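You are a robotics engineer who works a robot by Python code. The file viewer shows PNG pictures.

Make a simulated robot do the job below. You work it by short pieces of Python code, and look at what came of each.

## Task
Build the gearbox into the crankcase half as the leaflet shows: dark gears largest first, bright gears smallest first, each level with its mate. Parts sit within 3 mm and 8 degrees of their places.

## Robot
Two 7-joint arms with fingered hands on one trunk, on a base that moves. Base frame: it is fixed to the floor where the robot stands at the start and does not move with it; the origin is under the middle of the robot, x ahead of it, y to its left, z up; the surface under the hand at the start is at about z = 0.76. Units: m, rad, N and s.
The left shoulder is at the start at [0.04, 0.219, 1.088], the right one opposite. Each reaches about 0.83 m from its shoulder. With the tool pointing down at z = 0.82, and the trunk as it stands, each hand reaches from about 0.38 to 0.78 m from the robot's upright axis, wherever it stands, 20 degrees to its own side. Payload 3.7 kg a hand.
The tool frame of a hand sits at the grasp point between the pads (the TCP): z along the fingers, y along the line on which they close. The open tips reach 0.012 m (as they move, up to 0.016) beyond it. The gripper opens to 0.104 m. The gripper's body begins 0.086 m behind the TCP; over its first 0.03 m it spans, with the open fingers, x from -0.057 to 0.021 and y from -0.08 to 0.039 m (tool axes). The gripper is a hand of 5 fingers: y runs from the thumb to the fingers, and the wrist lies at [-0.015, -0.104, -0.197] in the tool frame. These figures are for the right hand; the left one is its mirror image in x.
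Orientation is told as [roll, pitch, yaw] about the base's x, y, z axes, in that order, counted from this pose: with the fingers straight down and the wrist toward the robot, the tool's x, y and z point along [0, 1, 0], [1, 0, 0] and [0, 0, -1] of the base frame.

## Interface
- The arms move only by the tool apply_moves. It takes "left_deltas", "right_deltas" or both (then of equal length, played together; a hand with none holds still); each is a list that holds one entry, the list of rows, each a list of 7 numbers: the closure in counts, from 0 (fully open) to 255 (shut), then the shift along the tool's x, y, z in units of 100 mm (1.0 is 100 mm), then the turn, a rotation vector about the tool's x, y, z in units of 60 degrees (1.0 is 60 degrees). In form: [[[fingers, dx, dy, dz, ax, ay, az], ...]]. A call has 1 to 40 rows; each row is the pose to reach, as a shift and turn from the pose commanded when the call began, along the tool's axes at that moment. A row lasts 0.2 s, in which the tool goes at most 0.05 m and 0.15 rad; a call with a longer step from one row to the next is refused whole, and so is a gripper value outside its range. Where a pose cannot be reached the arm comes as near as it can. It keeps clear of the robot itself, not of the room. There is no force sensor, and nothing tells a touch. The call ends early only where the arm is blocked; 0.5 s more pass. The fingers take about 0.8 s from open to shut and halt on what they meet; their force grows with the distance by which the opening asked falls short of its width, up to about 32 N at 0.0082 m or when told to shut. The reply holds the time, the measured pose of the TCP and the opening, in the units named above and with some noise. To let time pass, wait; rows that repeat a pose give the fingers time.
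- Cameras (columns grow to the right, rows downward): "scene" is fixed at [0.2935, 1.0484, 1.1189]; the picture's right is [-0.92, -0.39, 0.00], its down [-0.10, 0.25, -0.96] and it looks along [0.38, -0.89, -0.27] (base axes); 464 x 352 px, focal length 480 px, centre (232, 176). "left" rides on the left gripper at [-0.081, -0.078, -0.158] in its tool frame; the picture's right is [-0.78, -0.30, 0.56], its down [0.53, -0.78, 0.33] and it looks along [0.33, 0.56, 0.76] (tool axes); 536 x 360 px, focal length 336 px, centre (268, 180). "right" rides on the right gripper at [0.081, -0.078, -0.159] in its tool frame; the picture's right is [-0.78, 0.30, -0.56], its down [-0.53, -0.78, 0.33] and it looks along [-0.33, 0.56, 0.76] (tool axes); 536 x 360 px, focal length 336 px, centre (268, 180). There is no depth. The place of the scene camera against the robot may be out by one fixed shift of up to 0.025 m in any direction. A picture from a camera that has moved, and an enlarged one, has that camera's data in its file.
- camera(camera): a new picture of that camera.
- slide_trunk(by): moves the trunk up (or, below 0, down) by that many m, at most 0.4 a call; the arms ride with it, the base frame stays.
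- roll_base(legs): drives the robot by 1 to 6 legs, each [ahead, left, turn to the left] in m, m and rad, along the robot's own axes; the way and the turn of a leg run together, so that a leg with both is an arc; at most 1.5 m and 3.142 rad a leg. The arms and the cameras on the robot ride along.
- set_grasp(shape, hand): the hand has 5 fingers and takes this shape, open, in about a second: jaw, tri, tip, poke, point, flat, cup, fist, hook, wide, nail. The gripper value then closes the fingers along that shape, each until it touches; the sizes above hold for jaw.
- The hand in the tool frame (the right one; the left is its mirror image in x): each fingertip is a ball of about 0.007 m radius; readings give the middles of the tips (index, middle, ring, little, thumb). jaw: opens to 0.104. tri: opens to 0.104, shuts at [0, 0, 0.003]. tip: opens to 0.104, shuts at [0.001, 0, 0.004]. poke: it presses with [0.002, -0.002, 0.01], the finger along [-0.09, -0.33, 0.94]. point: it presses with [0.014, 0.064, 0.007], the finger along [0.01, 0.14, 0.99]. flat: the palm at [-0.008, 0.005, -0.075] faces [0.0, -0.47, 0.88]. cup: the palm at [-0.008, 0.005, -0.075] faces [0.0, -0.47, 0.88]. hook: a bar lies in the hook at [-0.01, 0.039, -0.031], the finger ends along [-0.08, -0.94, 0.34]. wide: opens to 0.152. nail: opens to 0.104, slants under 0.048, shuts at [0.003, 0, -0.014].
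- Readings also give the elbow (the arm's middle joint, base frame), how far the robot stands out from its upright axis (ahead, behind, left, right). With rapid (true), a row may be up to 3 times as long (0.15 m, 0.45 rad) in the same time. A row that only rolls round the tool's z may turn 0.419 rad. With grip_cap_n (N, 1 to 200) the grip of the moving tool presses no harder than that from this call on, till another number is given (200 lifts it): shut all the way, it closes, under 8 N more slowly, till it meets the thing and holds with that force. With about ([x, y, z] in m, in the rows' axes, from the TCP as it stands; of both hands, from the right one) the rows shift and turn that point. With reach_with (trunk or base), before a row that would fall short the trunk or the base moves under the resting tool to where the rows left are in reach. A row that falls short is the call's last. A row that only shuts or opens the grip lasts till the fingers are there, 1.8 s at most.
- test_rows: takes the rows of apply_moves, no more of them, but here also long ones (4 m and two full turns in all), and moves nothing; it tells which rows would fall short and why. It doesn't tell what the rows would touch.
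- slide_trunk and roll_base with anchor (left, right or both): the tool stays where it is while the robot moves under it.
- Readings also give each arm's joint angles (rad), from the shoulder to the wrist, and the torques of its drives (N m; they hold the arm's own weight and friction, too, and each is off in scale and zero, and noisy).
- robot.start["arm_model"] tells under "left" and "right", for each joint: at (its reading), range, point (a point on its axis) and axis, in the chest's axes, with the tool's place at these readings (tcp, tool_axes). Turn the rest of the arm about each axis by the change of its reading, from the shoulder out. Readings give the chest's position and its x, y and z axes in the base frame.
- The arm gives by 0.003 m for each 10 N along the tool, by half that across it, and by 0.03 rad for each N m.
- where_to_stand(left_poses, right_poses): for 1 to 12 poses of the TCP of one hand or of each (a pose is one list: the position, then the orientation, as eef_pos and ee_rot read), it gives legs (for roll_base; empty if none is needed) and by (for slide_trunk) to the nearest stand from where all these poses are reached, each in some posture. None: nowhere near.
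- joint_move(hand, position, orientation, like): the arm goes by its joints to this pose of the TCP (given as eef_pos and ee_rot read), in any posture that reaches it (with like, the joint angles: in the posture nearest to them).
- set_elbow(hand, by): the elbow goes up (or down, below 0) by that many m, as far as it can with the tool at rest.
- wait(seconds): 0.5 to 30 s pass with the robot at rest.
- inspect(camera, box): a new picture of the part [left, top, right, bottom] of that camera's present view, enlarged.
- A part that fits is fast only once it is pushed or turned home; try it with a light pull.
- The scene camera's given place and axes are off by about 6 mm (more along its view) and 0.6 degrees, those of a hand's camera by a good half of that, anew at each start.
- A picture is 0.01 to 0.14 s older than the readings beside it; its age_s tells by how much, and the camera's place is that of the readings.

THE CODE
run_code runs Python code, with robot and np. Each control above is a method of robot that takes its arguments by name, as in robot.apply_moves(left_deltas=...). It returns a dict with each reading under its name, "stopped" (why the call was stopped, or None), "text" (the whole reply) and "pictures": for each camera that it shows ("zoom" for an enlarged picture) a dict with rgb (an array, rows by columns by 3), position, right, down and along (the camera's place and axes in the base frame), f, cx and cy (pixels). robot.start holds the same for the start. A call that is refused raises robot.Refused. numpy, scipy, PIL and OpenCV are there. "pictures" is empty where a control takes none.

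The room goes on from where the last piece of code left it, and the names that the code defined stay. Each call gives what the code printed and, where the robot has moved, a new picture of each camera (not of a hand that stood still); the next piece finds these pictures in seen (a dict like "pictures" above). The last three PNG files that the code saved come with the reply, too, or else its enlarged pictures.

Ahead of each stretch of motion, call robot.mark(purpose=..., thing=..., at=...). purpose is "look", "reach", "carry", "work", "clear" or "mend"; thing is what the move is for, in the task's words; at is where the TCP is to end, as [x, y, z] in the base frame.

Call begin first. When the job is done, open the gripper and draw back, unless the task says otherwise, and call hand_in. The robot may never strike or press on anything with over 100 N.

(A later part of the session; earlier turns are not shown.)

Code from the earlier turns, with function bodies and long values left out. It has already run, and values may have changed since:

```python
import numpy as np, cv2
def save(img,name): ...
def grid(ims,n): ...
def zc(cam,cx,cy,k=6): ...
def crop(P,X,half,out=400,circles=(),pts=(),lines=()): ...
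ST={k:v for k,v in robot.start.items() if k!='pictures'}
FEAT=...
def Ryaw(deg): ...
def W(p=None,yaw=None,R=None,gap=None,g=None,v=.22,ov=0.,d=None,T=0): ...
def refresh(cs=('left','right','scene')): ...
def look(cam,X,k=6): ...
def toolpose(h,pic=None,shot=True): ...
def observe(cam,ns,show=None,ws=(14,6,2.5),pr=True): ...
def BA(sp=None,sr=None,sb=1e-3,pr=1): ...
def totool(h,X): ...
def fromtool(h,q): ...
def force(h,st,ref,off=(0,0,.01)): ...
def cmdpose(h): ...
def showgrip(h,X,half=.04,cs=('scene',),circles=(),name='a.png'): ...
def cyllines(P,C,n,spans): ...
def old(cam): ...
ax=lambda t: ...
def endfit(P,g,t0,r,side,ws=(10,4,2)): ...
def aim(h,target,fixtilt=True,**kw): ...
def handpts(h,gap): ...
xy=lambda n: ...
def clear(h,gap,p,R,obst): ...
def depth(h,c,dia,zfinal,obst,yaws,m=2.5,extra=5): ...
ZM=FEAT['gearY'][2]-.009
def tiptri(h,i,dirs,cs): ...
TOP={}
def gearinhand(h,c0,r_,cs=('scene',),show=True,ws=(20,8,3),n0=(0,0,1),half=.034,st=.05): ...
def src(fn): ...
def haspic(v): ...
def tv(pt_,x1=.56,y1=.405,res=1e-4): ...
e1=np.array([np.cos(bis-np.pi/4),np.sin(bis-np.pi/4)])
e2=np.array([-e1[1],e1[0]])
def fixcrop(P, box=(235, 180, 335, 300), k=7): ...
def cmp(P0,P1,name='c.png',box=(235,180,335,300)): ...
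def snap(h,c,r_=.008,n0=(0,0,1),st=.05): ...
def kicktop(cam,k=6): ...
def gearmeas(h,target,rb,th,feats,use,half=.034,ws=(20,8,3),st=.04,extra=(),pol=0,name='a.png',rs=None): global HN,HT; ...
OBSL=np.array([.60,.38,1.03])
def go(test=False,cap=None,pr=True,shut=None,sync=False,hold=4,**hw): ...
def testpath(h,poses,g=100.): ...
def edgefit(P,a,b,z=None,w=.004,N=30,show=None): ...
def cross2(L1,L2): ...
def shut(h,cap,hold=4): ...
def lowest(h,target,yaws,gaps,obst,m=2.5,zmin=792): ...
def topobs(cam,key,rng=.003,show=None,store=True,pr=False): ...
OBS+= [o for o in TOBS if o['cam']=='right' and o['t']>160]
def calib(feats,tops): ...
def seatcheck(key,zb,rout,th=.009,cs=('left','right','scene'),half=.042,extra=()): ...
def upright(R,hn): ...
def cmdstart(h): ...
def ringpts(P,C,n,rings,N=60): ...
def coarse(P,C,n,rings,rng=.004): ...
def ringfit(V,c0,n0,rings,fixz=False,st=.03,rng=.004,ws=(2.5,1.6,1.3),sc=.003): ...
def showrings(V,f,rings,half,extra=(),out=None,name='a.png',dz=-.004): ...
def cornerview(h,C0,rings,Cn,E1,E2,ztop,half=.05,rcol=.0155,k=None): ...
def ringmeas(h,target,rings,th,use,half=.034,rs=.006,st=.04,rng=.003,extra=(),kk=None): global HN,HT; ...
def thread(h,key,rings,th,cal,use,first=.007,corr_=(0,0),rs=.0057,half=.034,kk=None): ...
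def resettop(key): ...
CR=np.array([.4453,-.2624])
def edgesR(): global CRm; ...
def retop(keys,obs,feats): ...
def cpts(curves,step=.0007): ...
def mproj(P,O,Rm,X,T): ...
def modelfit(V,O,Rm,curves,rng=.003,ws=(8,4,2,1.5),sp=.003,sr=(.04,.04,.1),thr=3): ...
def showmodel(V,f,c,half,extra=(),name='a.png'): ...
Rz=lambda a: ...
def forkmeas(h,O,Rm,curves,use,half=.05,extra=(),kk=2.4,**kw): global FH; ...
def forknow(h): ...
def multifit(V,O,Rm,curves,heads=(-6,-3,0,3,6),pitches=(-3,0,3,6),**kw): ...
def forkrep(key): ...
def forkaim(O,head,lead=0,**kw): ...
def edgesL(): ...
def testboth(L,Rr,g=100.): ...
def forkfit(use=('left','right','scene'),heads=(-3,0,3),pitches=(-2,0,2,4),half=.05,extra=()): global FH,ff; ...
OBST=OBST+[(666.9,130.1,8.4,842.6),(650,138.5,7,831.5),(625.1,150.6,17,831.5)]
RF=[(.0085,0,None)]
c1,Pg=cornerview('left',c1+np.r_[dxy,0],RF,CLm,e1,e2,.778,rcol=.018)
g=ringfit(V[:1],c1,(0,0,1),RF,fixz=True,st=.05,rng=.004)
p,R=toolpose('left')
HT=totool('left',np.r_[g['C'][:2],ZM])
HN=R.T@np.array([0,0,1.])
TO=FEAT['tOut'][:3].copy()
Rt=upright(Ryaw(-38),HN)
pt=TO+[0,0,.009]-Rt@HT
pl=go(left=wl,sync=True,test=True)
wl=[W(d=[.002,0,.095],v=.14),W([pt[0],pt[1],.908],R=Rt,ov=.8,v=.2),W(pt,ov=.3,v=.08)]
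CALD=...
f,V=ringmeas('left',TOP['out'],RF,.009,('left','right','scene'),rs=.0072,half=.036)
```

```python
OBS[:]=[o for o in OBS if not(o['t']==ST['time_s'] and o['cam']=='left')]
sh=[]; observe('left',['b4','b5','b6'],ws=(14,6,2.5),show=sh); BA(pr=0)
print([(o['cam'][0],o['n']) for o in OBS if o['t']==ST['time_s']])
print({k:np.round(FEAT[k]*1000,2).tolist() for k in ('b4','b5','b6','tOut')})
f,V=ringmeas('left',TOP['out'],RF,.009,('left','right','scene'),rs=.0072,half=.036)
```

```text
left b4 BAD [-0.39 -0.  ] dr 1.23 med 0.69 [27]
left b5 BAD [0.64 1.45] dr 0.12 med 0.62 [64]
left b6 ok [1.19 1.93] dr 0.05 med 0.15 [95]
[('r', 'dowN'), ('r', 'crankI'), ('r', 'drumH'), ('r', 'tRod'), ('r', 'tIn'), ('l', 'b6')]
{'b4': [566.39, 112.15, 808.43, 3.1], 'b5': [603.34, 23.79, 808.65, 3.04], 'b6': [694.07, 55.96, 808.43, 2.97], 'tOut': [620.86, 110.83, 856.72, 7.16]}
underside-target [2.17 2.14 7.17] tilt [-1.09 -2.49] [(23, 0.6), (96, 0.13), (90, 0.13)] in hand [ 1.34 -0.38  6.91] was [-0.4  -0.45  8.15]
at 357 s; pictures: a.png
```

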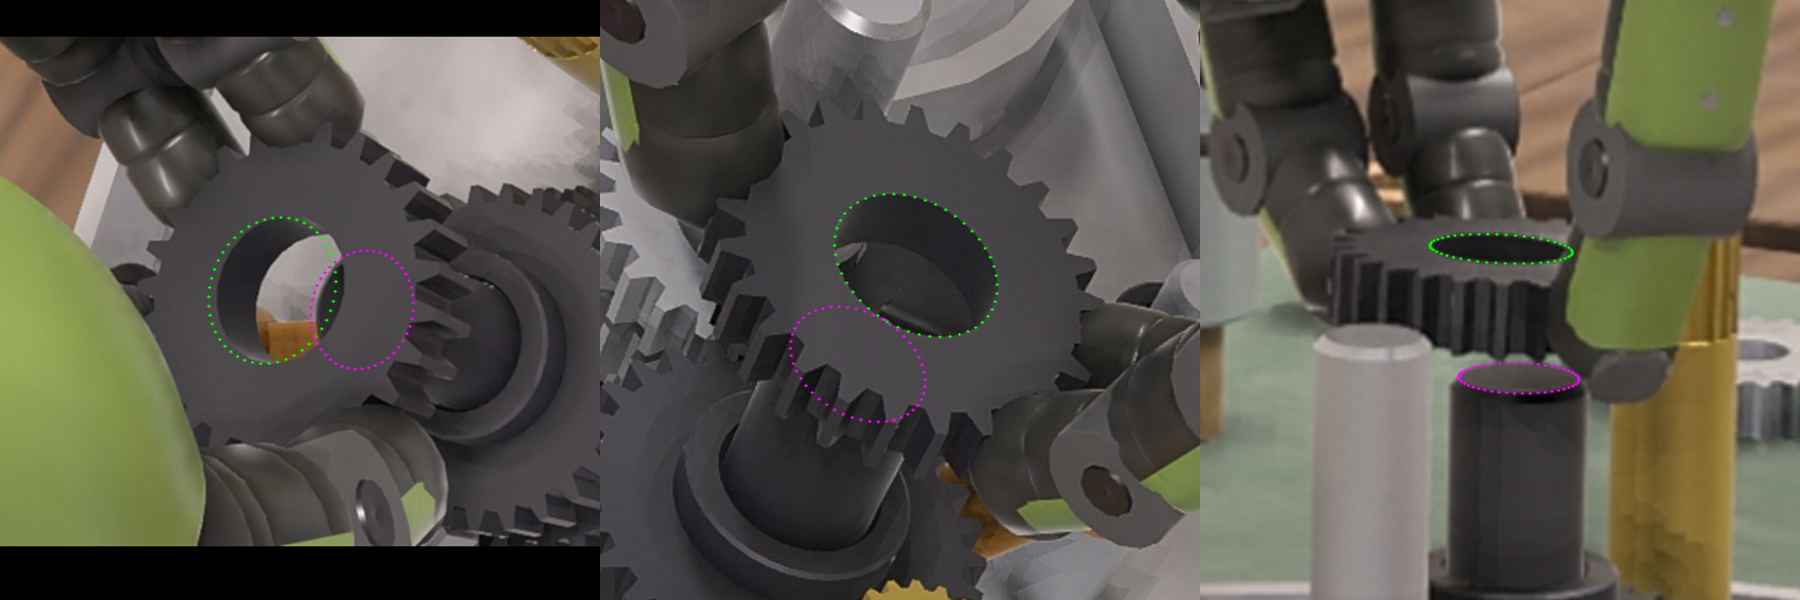

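```python
OBS[:]=[o for o in OBS if not(o['t']==ST['time_s'] and o['cam']=='left')]; BA(pr=0)
f,V=ringmeas('left',TOP['out'],RF,.009,('right','scene'),rs=.0072,half=.036)
r=go(left=[aim('left',TOP['out']+[0,0,.003],T=.6)])
refresh()
CALD=({'right':['dowN','crankI','drumH']},{'right':['rod','in']})
calib(*CALD)
f,V=ringmeas('left',TOP['out'],RF,.009,('right','scene'),rs=.0072,half=.036)
showrings([look('left',f['C'],3.4)]+V,f,RF,.036,[(TOP['out'],.0072)])
```

```text
underside-target [2.16 2.14 7.18] tilt [-1.06 -2.5 ] [(96, 0.13), (91, 0.15)] in hand [ 1.34 -0.38  6.91] was [ 1.34 -0.38  6.91]
left t 357.7 n 3 at [620.13 108.76 868.45] rpy [ -2.32  -0.76 -38.12] err [-0.3  -1.08  1.78] [ 0.24 -0.04 -0.01] gap 0.0299 stopped None
   used [('r', 'dowN'), ('r', 'crankI'), ('r', 'drumH'), ('r', 'tRod'), ('r', 'tIn')]
underside-target [-1.49 -0.73  3.58] tilt [ 0.09 -0.22] [(100, 0.15), (91, 0.11)] in hand [ 0.89 -1.53  8.12] was [ 1.34 -0.38  6.91]
at 358 s; pictures: scene, left, a.png
```

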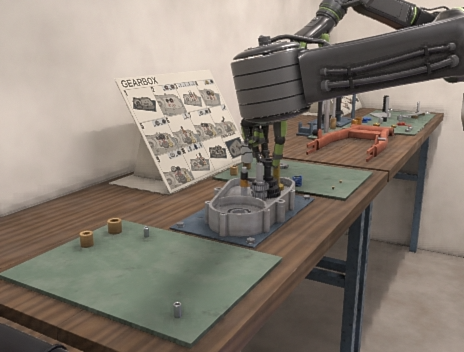

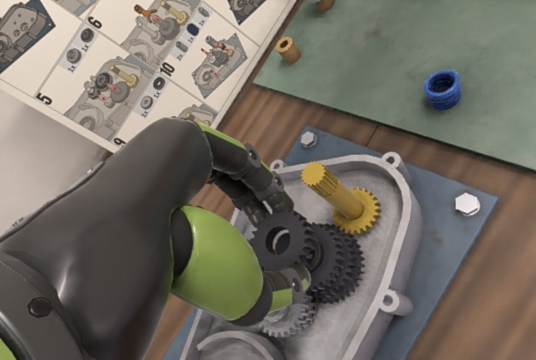

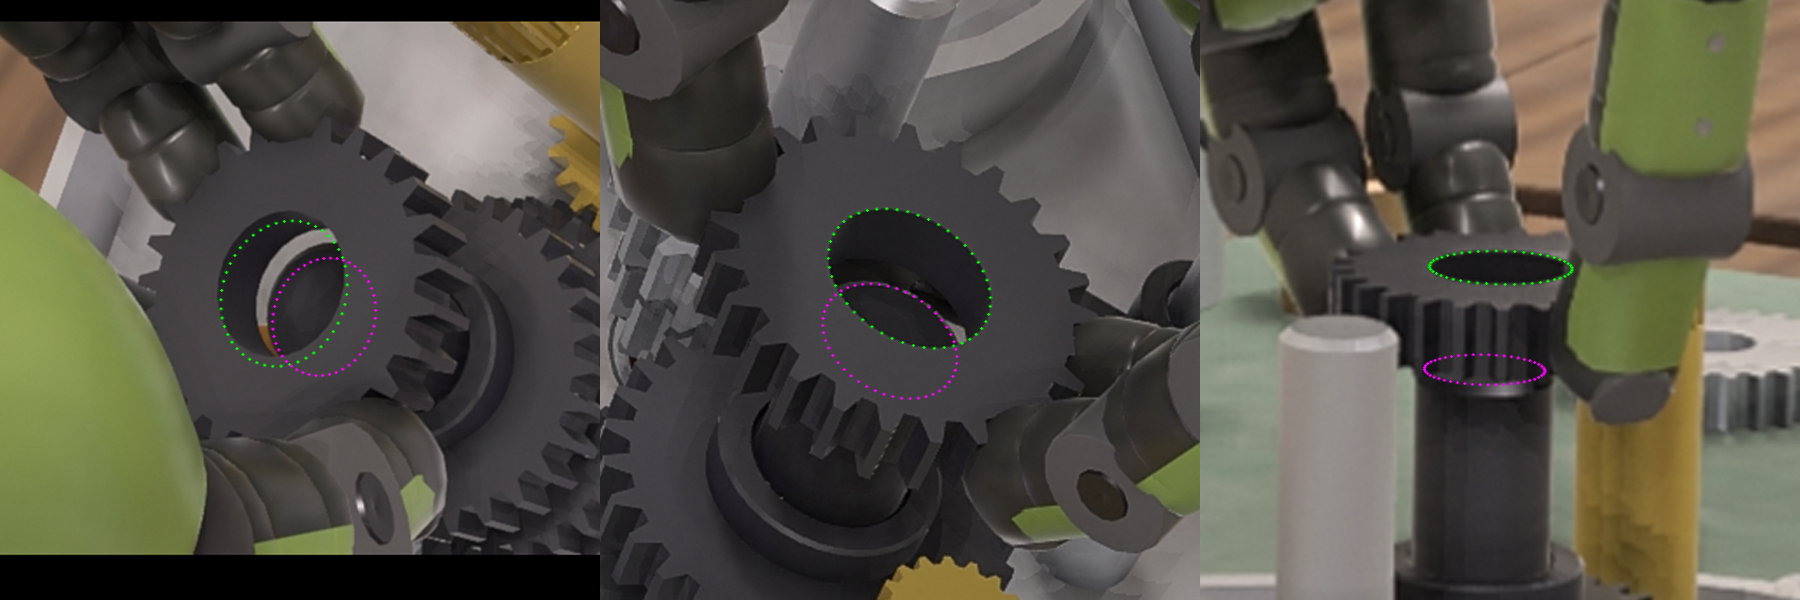

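```python
cp=cmdpose('left'); print(np.round(cp*1000,2))
b=f['C']-f['n']*.009-TOP['out']
d=np.r_[-b[:2]*.8,-.0018]
r=go(left=[W(d=d,T=.5)])
refresh(); calib(*CALD)
f,V=ringmeas('left',TOP['out'],RF,.009,('right','scene'),rs=.0072,half=.036)
showrings([look('left',f['C'],3.4)]+V,f,RF,.036,[(TOP['out'],.0072)])
```

```text
[-0.46  0.87 -1.13]
left t 358.6 n 3 at [623.4  109.77 865.72] rpy [ -2.2  -0.7 -38.1] err [ 2.07  0.42 -0.93] [ 0.13 -0.02  0.02] gap 0.0299 stopped None
   used [('r', 'dowN'), ('r', 'drumH'), ('r', 'tIn')]
underside-target [ 0.76 -0.34  1.29] tilt [ 0.05 -0.33] [(99, 0.11), (96, 0.11)] in hand [-0.24 -1.94  7.71] was [ 0.89 -1.53  8.12]
at 359 s; pictures: scene, a.png
```

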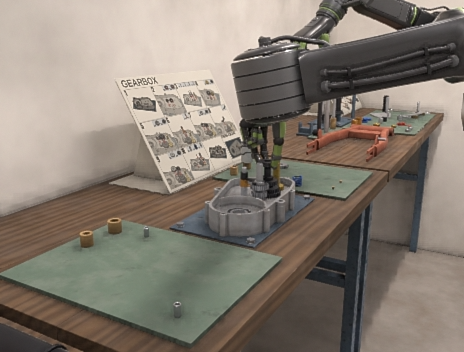

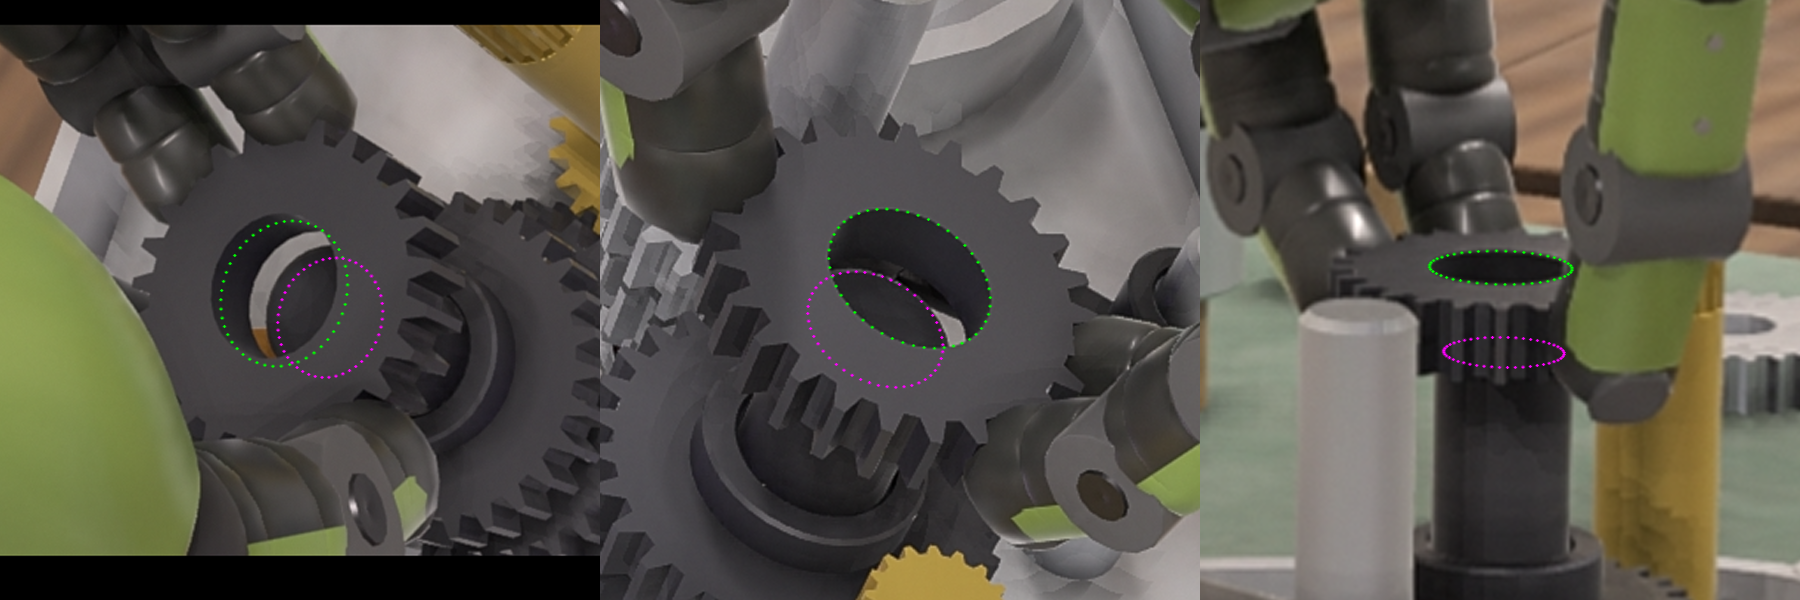

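```python
f,b,ok=thread('left','out',RF,.009,CALD,('right','scene'),first=.0075,corr_=(-.0004,.0002),rs=.0072,half=.036)
print(ok)
```

```text
left t 359.5 n 3 at [621.18 109.39 857.92] rpy [ -2.34  -0.76 -38.13] err [-1.81 -0.58 -0.3 ] [-0.14  0.04 -0.04] gap 0.0298 stopped None
   used [('r', 'dowN'), ('r', 'drumH'), ('r', 'tRod'), ('r', 'tIn')]
underside-target [ 0.09 -0.69 -4.87] tilt [-0.46 -0.68] [(100, 0.13), (95, 0.13)] in hand [ 0.67 -0.73  6.05] was [-0.24 -1.94  7.71]
force [ 0.6 -0.8 -0.6]
False
at 359 s; pictures: scene, left, a.png
```

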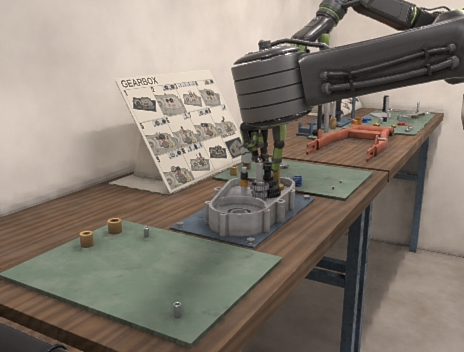

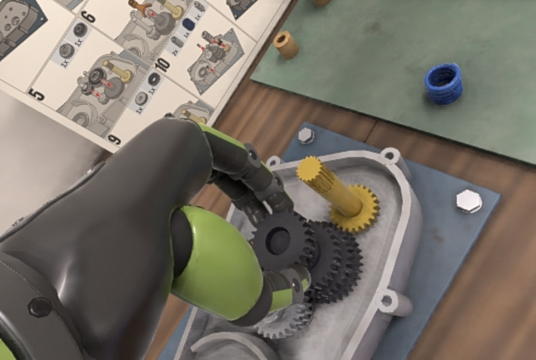

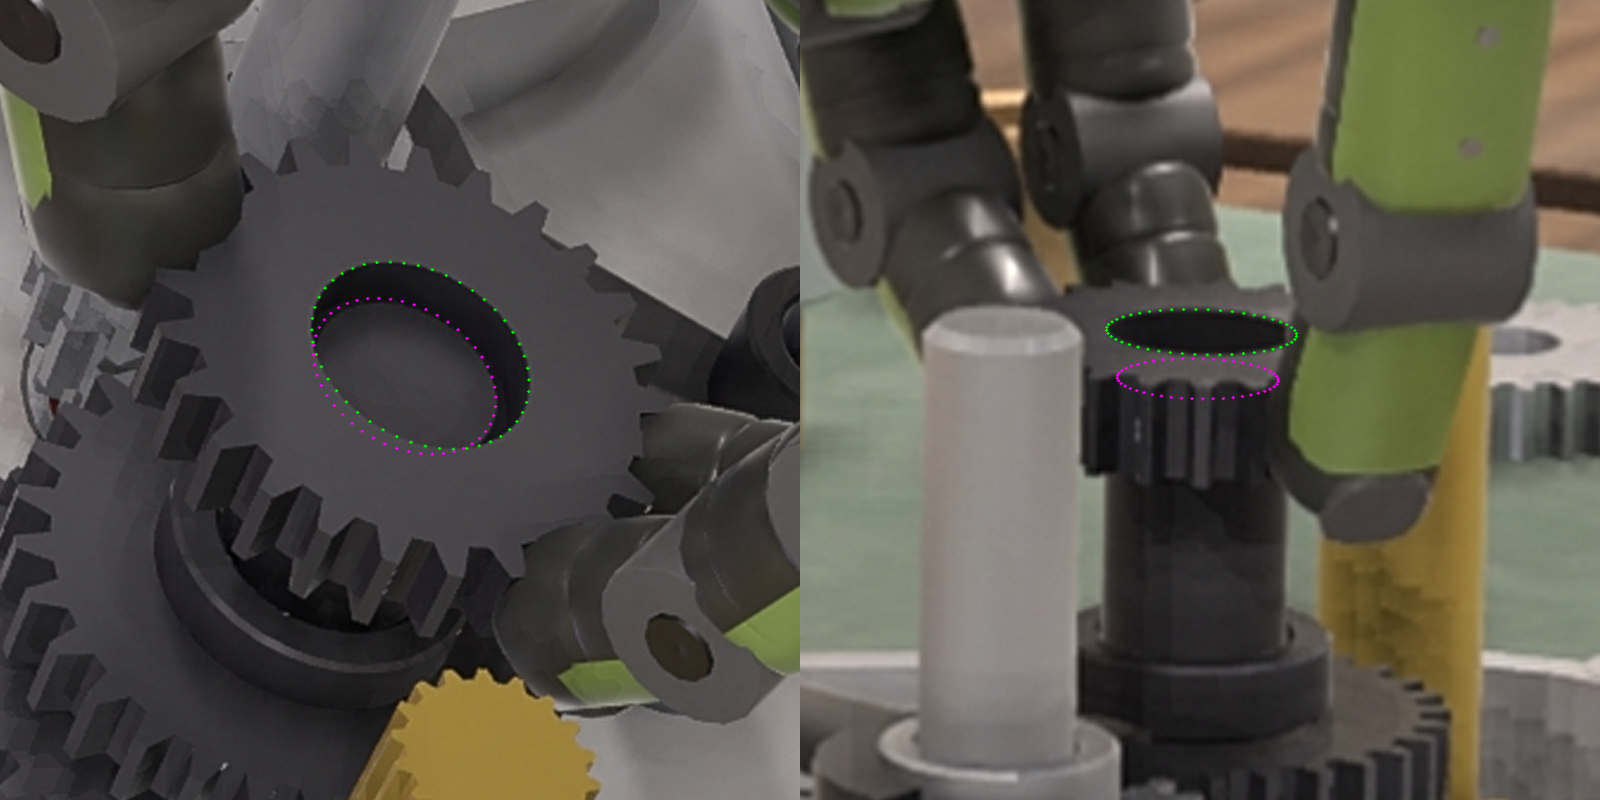

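```python
p,R=toolpose('left'); zb=(f['C']-f['n']*.009)[2]; dz=.8345-zb
cl=[round(float(clear('left',g_,p*1000+[0,0,dz*1000],R,OBST)),1) for g_ in (30,35,40,44)]; print(dz,cl)
if min(cl)>1.5:
    ref=dict(ST)
    r=go(left=[W(d=[0,.0004,dz],T=.9)])
    refresh(); calib(*CALD); print(force('left',ST,ref)[0])
    V=seatcheck('out',.8335,.0205,cs=('right','scene'))
```

```text
-0.017335672176248984 [1.5, 2.8, 3.8, 4.9]
at 359 s; pictures: none, as the robot has not moved
```

```python
def nearest(h,gap,p,R,obst):
    H=handpts(h,gap); X=H[:,:3]@R.T+p; O=np.array(obst)
    dh=np.maximum(np.linalg.norm(X[:,None,:2]-O[None,:,:2],axis=2)-O[None,:,2],0); dz=np.maximum(X[:,None,2]-O[None,:,3],0)
    D=np.hypot(dh,dz)-H[:,3:4]; i,j=np.unravel_index(D.argmin(),D.shape); return round(float(D.min()),1),np.round(H[i,:3]).tolist(),obst[j]
for z in (834.5,836,837.5):
    print(z,[nearest('left',g_,p*1000+[0,0,z-zb*1000],R,OBST) for g_ in (30,42)])
```

```text
834.5 [(1.5, [0.0, -23.0, 3.0], (620.9, 110.6, 12.5, 833.5)), (4.4, [0.0, -29.0, 3.0], (620.9, 110.6, 20.5, 826.5))]
836 [(2.2, [0.0, -23.0, 3.0], (620.9, 110.6, 12.5, 833.5)), (5.6, [0.0, -29.0, 3.0], (620.9, 110.6, 20.5, 826.5))]
837.5 [(3.0, [0.0, -23.0, 3.0], (620.9, 110.6, 12.5, 833.5)), (6.0, [26.0, -3.0, -32.0], (625.0, 150.5, 6.8, 870.6))]
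at 359 s; pictures: none, as the robot has not moved
```

```python
ref=dict(ST)
r=go(left=[W(d=[0,.0004,.835-zb],T=.9)])
refresh(); calib(*CALD); print(force('left',ST,ref)[0])
V=seatcheck('out',.8335,.0205,cs=('right','scene'))
```

```text
left t 360.8 n 5 at [620.56 110.15 842.1 ] rpy [ -2.3   -0.71 -38.19] err [-0.63  0.36  1.02] [ 0.06  0.01 -0.06] gap 0.0288 stopped None
   used [('r', 'dowN'), ('r', 'drumH'), ('r', 'tRod'), ('r', 'tIn')]
[ 0.2 -0.2 -0.1]
at 361 s; pictures: scene, left, a.png
```

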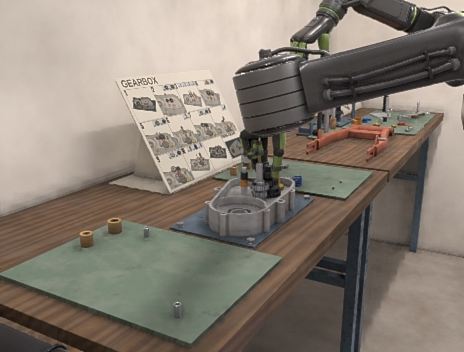

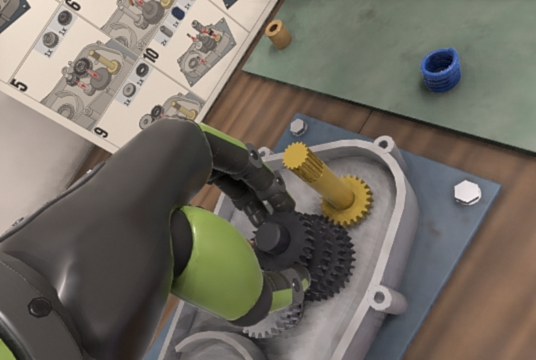

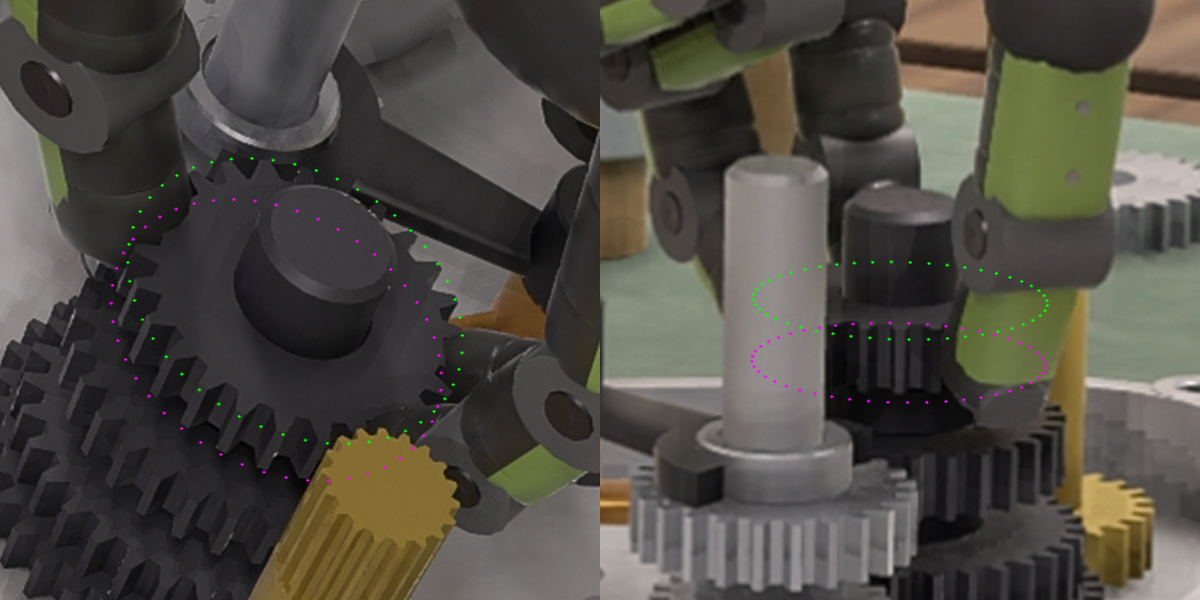

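```python
p,R=toolpose('left'); B4=FEAT['B4'][:3].copy()
robot.mark(purpose='clear',thing='smallest dark gear',at=[float(x) for x in p+[0,0,.06]])
r=go(left=[W(gap=.040,T=.6),W(d=[0,0,.058],v=.14)])
Vs=seatcheck('out',.8335,.0205,cs=('left','right','scene'))
wl=[W(d=[-.004,.03,.04]),W(OBSL,yaw=-55,ov=.7,v=.25)]
wr=[W([B4[0]-.006,B4[1]+.008,.85],yaw=-25,gap=.053,v=.3),W([B4[0],B4[1],.784],ov=.4,v=.12)]
pl=go(left=wl,right=wr,sync=True,test=True)
testboth([(OBSL,Ryaw(-55))],[([B4[0],B4[1],.85],Ryaw(-25)),([B4[0],B4[1],.78],Ryaw(-25)),([.454,-.255,.78],Ryaw(-60))])
```

```text
left t 363.3 n 7 at [622.55 109.38 900.88] rpy [ -2.26  -0.73 -38.09] err [ 1.99 -0.78  0.78] [ 0.01 -0.04  0.1 ] gap 0.0396 stopped None
19 rows every row is in reach
every row is in reach
at 363 s; pictures: scene, left, a.png
```

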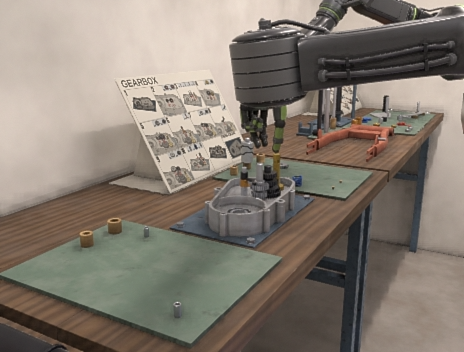

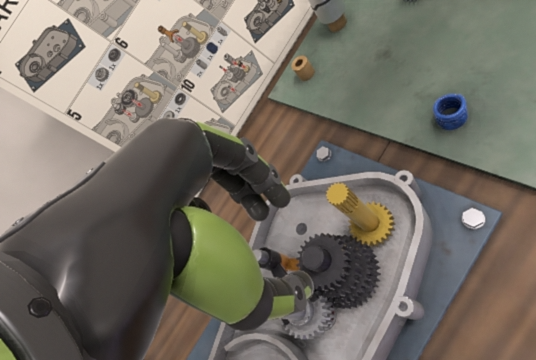

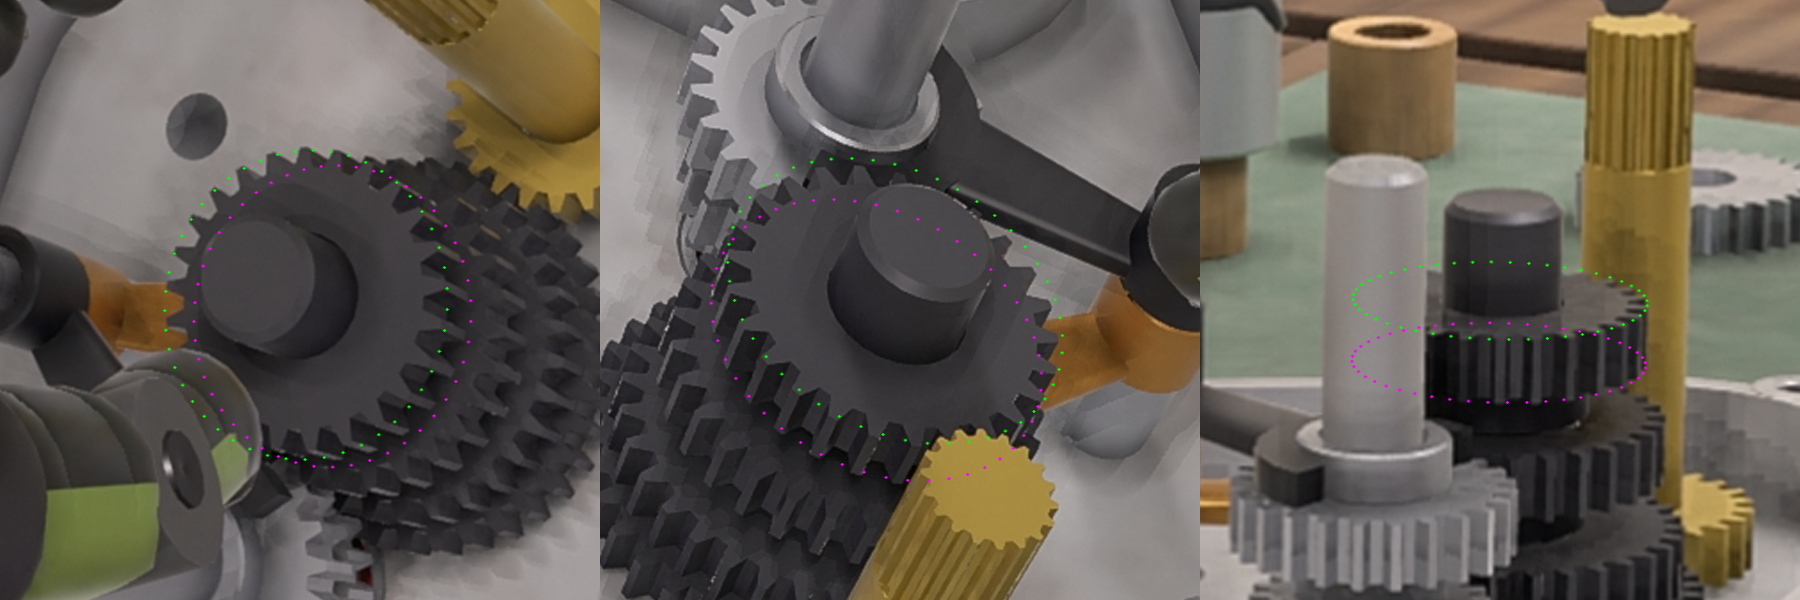

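```python
OBST=OBST+[(620.9,110.6,20.5,842.5)]
SP0=np.array([.600,-.054,.781]); DR0=np.array([.7718,-.1556,.82])
VSP=[look(c,SP0,6) for c in ('left','right','scene')]
VDR=[look(c,DR0,4 if c!='scene' else 6) for c in ('left','scene')]
save(grid([crop(P,SP0,.025,600) for P in VSP],3),'b.png')
robot.mark(purpose='reach',thing='largest bright gear',at=[float(B4[0]),float(B4[1]),.784])
r=go(left=wl,right=wr,sync=True)
refresh()
RFB=[(.007,0,None)]
c0=np.r_[B4[:2],.778]
Pr=look('right',c0,3); g=ringfit([Pr],c0,(0,0,1),RFB,fixz=True,st=.01,rng=.006); print(np.round(g['C']*1000,2),g['med'],'in hand',np.round(totool('right',g['C'])*1000,2),np.round(cmdpose('right')*1000,2))
V=showgrip('right',g['C'],.04,circles=[(g['C'],.007),(g['C'],.0222)],name='a.png')
```

```text
left t 368.3 n 19 at [ 600.25  381.34 1029.89] rpy [ -0.47  -0.23 -54.7 ] err [ 0.25  1.34 -0.11] [-0.46  0.25  0.3 ] gap 0.0396 stopped None
right t 368.3 n 19 at [ 692.2  -208.93  784.39] rpy [ -0.2    0.09 -25.07] err [0.72 0.34 0.39] [-0.14  0.17 -0.07] gap 0.052 stopped None
[ 692.29 -209.19  778.  ] [(100, 0.13)] in hand [-0.18  0.21  6.39] [-2.16  2.   -1.27]
at 368 s; pictures: scene, right, left, b.png, a.png
```

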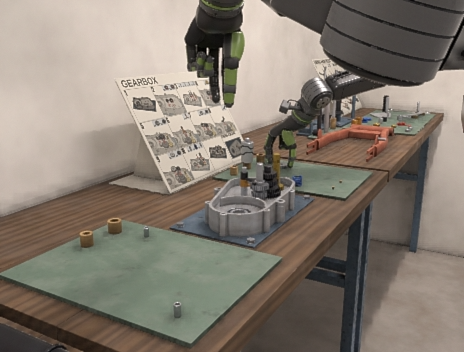

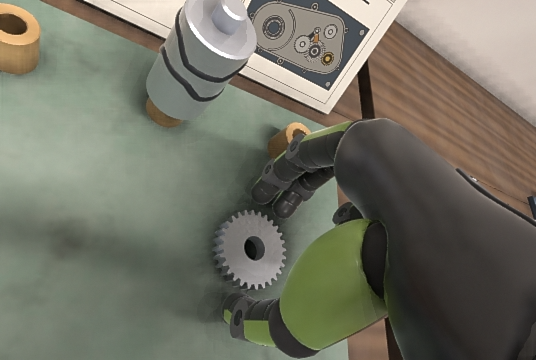

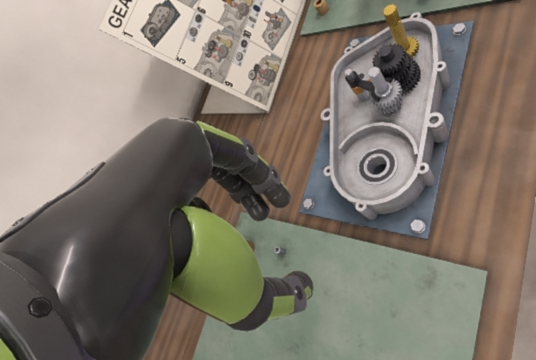

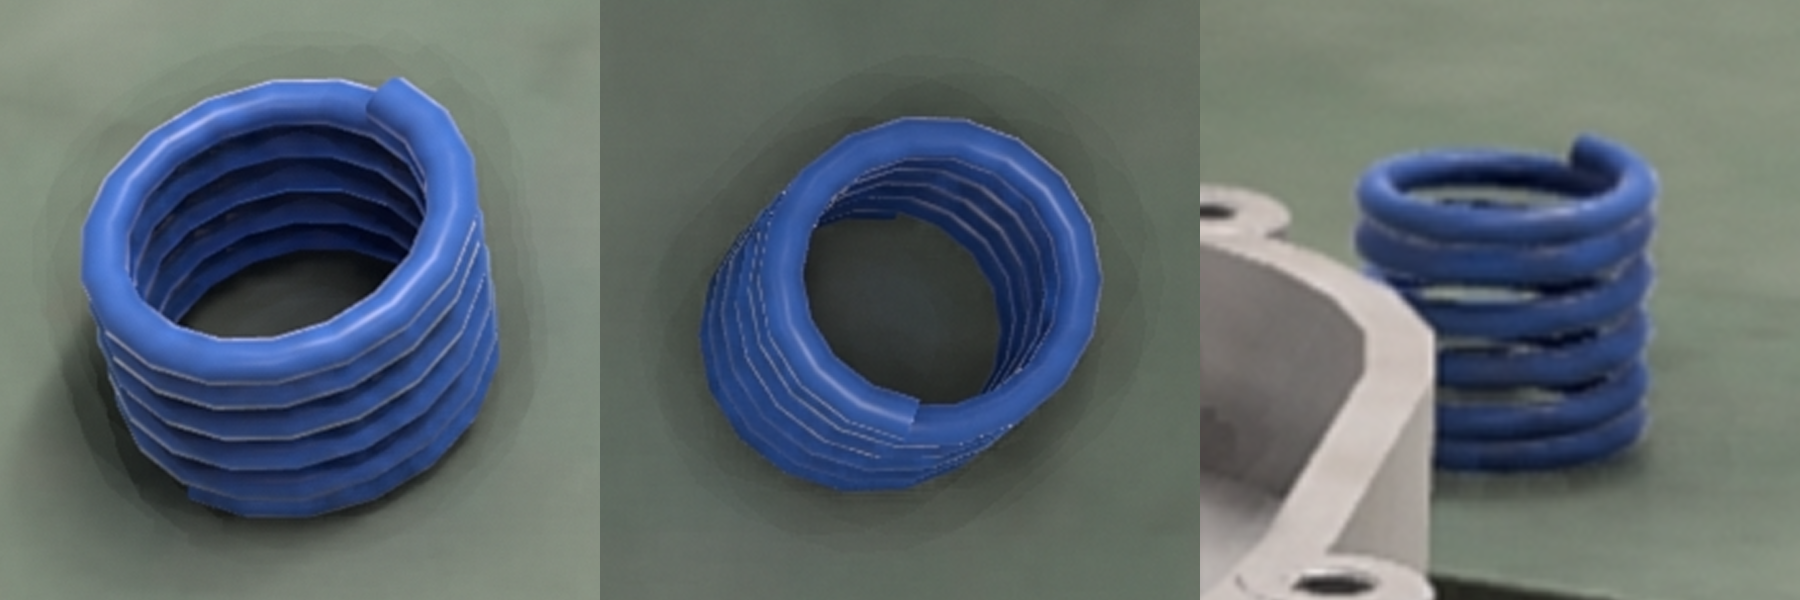

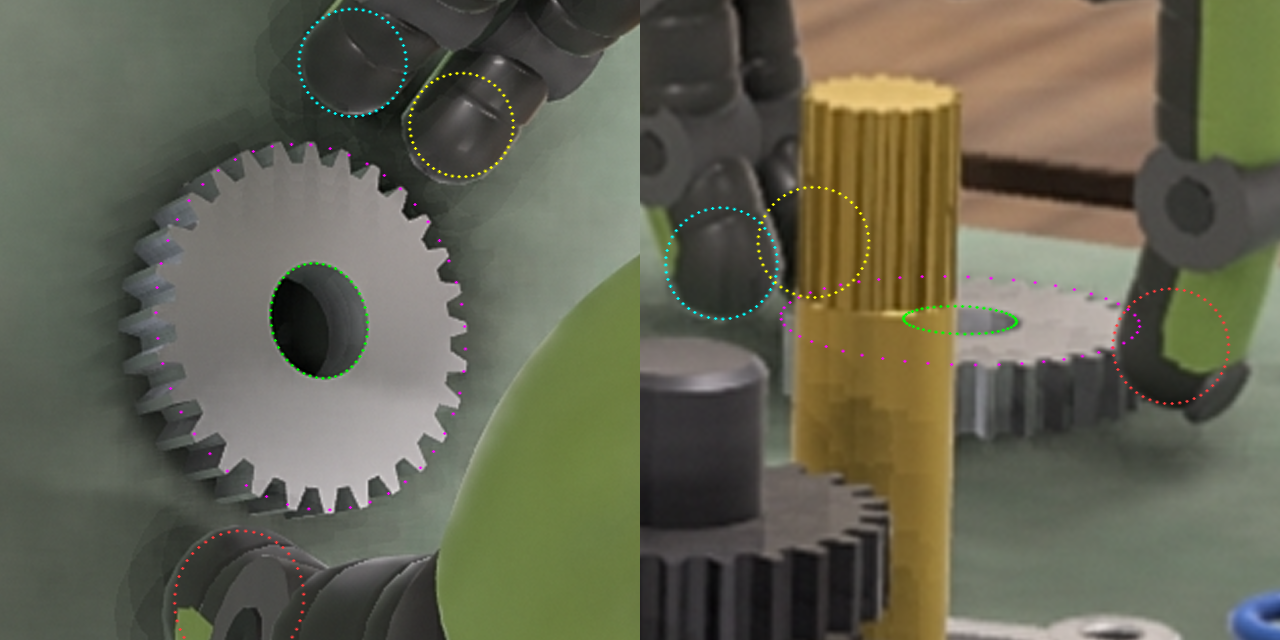

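```python
za=zc('right',310,50,3.5); PDR=look('right',[.7718,-.1556,.825],2.4)
save(np.hstack([cv2.resize(za['rgb'],None,fx=1.8,fy=1.8,interpolation=cv2.INTER_CUBIC),cv2.resize(PDR['rgb'],None,fx=1.8,fy=1.8,interpolation=cv2.INTER_CUBIC)]),'b.png')
p,R=toolpose('right'); d=g['C']-p; d[2]=.7800-p[2]
r=go(right=[W(d=d,T=.5)],shut='right',cap=3,hold=3)
c0=g['C'].copy(); Pr=look('right',c0,3); g=ringfit([Pr],c0,(0,0,1),RFB,fixz=True,st=.01,rng=.004); q=totool('right',g['C']); print(np.round(g['C']*1000,2),g['med'],'in hand',np.round(q*1000,2),(np.array(ST['right_fingertips'])[[0,1,4]]*1000).round(1).tolist())
print(np.round(cmdstart('right')[0]*1000,2))
```

```text
right t 370.6 n 3 at [ 691.72 -206.19  779.58] rpy [ -0.06   0.03 -25.12] err [-0.57  3.   -0.42] [ 0.1  -0.12 -0.05] gap 0.0372 stopped None
[ 690.81 -206.44  778.  ] [(100, 0.11)] in hand [-0.61 -0.72  1.59] [[9.0, 23.8, 3.6], [-9.0, 25.6, 4.1], [0.2, -26.3, 2.7]]
[ 691.06 -210.08  779.51]
at 371 s; pictures: scene, right, b.png
```

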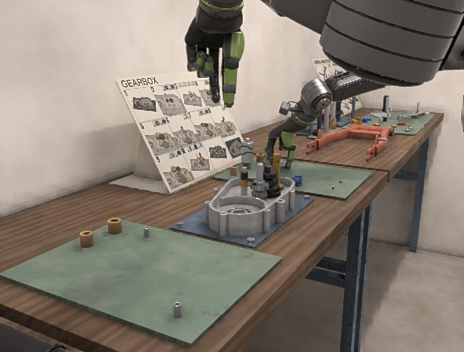

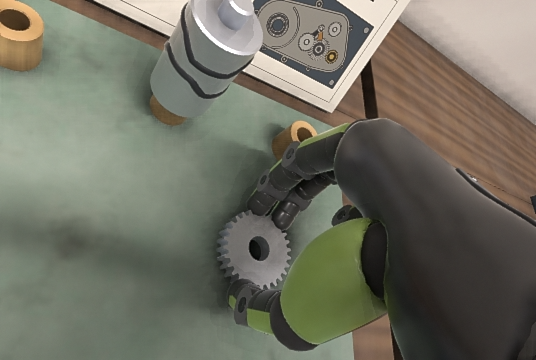

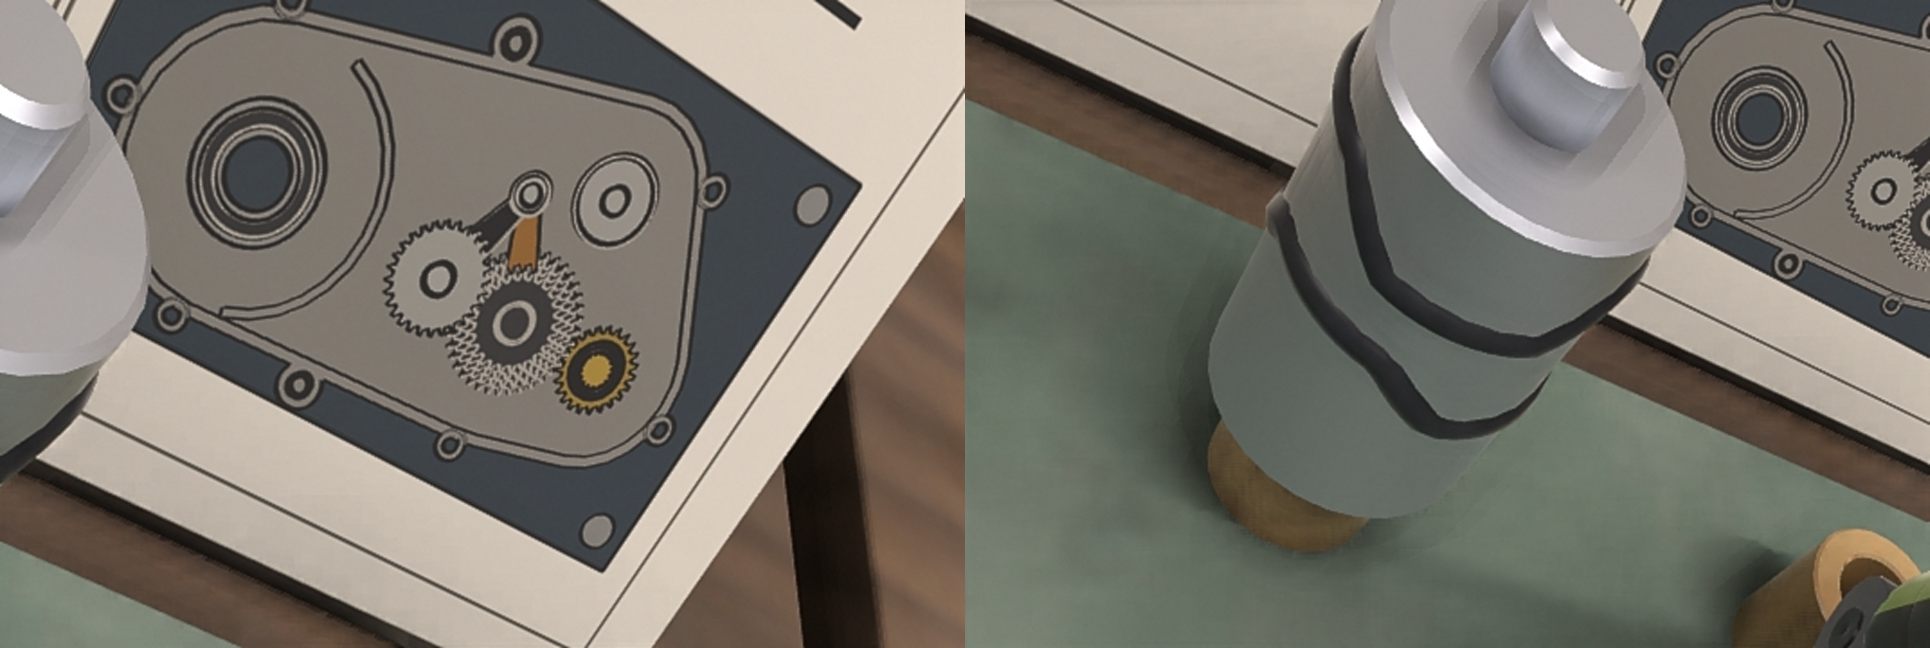

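```python
cg=np.r_[CR+e1*.0082+e2*.0082,.778]; Rc=Ryaw(-60); pc=cg-Rc@np.r_[q[:2],0]; pc[2]=.7795
robot.mark(purpose='carry',thing='largest bright gear',at=[float(x) for x in pc])
r=go(right=[W(pc,R=Rc,v=.14)],sync=True)
refresh()
print((np.array(ST['right_fingertips'])[[0,1,4]]*1000).round(1).tolist())
CRm=edgesR()
c1,Pg=cornerview('right',fromtool('right',q),RFB,CRm,e1,e2,.778,rcol=.0195)
print(np.round(cmdpose('right')*1000,2))
```

```text
right t 373.7 n 13 at [ 456.43 -255.03  782.22] rpy [  0.07  -0.07 -59.87] err [1.23 0.39 2.72] [-0.02 -0.09  0.13] gap 0.0355 stopped None
[[9.0, 23.8, 3.6], [-8.5, 22.8, 3.5], [0.2, -26.3, 2.7]]
  edge off -0.56 slope -0.14 deg med 0.05 n 15
  edge off -0.84 slope -0.24 deg med 0.01 n 15
corner seen at [ 444.4 -262.9]
gear [ 457.2  -253.66  778.  ] [(100, 0.21)] tilt [0.  0.9] inside [11.8 10.5] in hand [ 1.35 -0.8   4.22] tips inside [[32.4, -4.9], [17.7, -14.4], [-4.2, 30.4]]
[-2.06  2.4  -3.39]
at 374 s; pictures: scene, right, a.png
```

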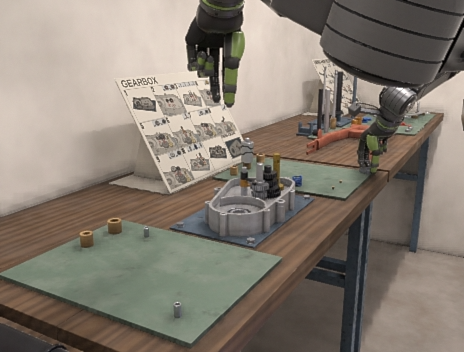

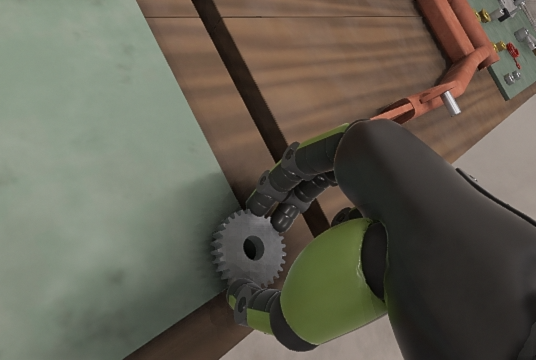

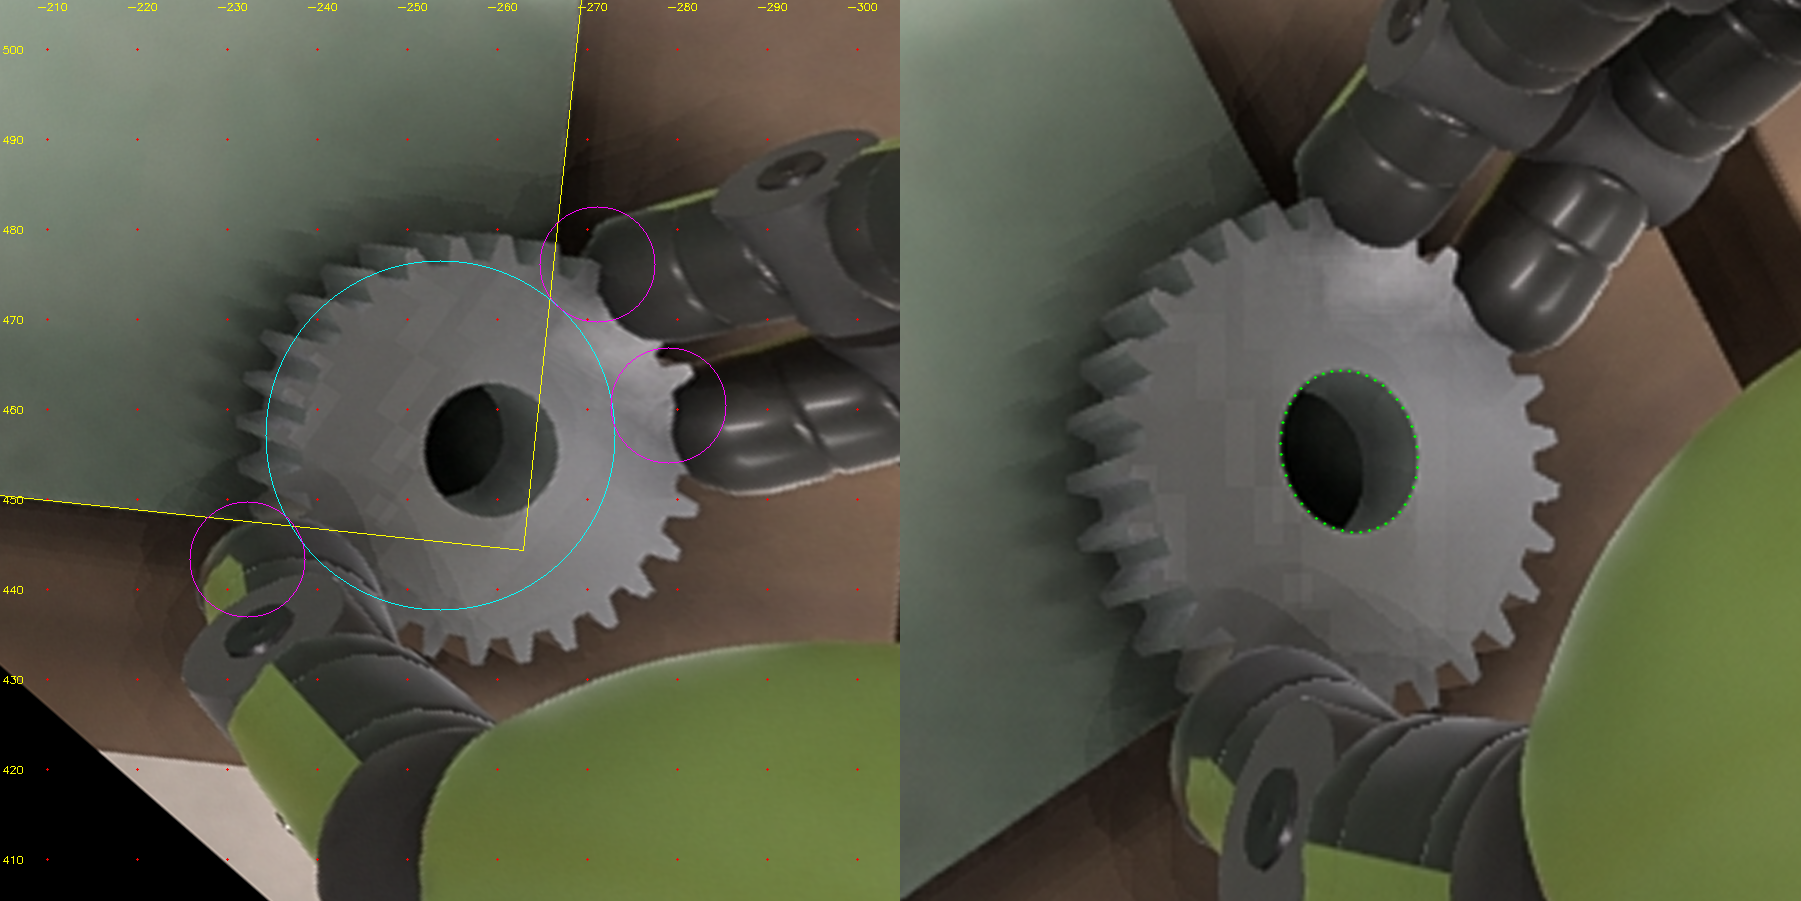

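```python
p,R=toolpose('right'); dxy=-e1*.0033-e2*.0023; cen=R@np.array([.0012,-.0003,0])
p1=np.r_[p[:2]+dxy,.780]; p2=np.r_[p1[:2]+cen[:2],.7768]
r=go(right=[W(p1,T=.5),W(gap=.046,T=.6),W(p2,T=.4,ov=.3)],sync=True)
refresh()
CRm=edgesR()
c1,Pg=cornerview('right',c1+np.r_[dxy,0],RFB,CRm,e1,e2,.778,rcol=.0195)
print(np.round(cmdstart('right')[0]*1000,2))
```

```text
right t 375.9 n 7 at [ 454.2  -254.56  778.38] rpy [  0.07  -0.04 -59.86] err [0.4  1.54 1.58] [0.02 0.02 0.01] gap 0.0457 stopped None
  edge off 1.30 slope -0.16 deg med 0.04 n 15
  edge off -0.05 slope -0.20 deg med 0.01 n 15
corner seen at [ 445.4 -261.1]
gear [ 454.85 -253.02  778.  ] [(100, 0.13)] tilt [0.1 0.2] inside [8.6 9. ] in hand [ 1.34 -1.01  0.38] tips inside [[33.4, -11.3], [18.9, -22.6], [-10.1, 32.4]]
[ 454.05 -255.69  776.35]
at 376 s; pictures: scene, right, a.png
```

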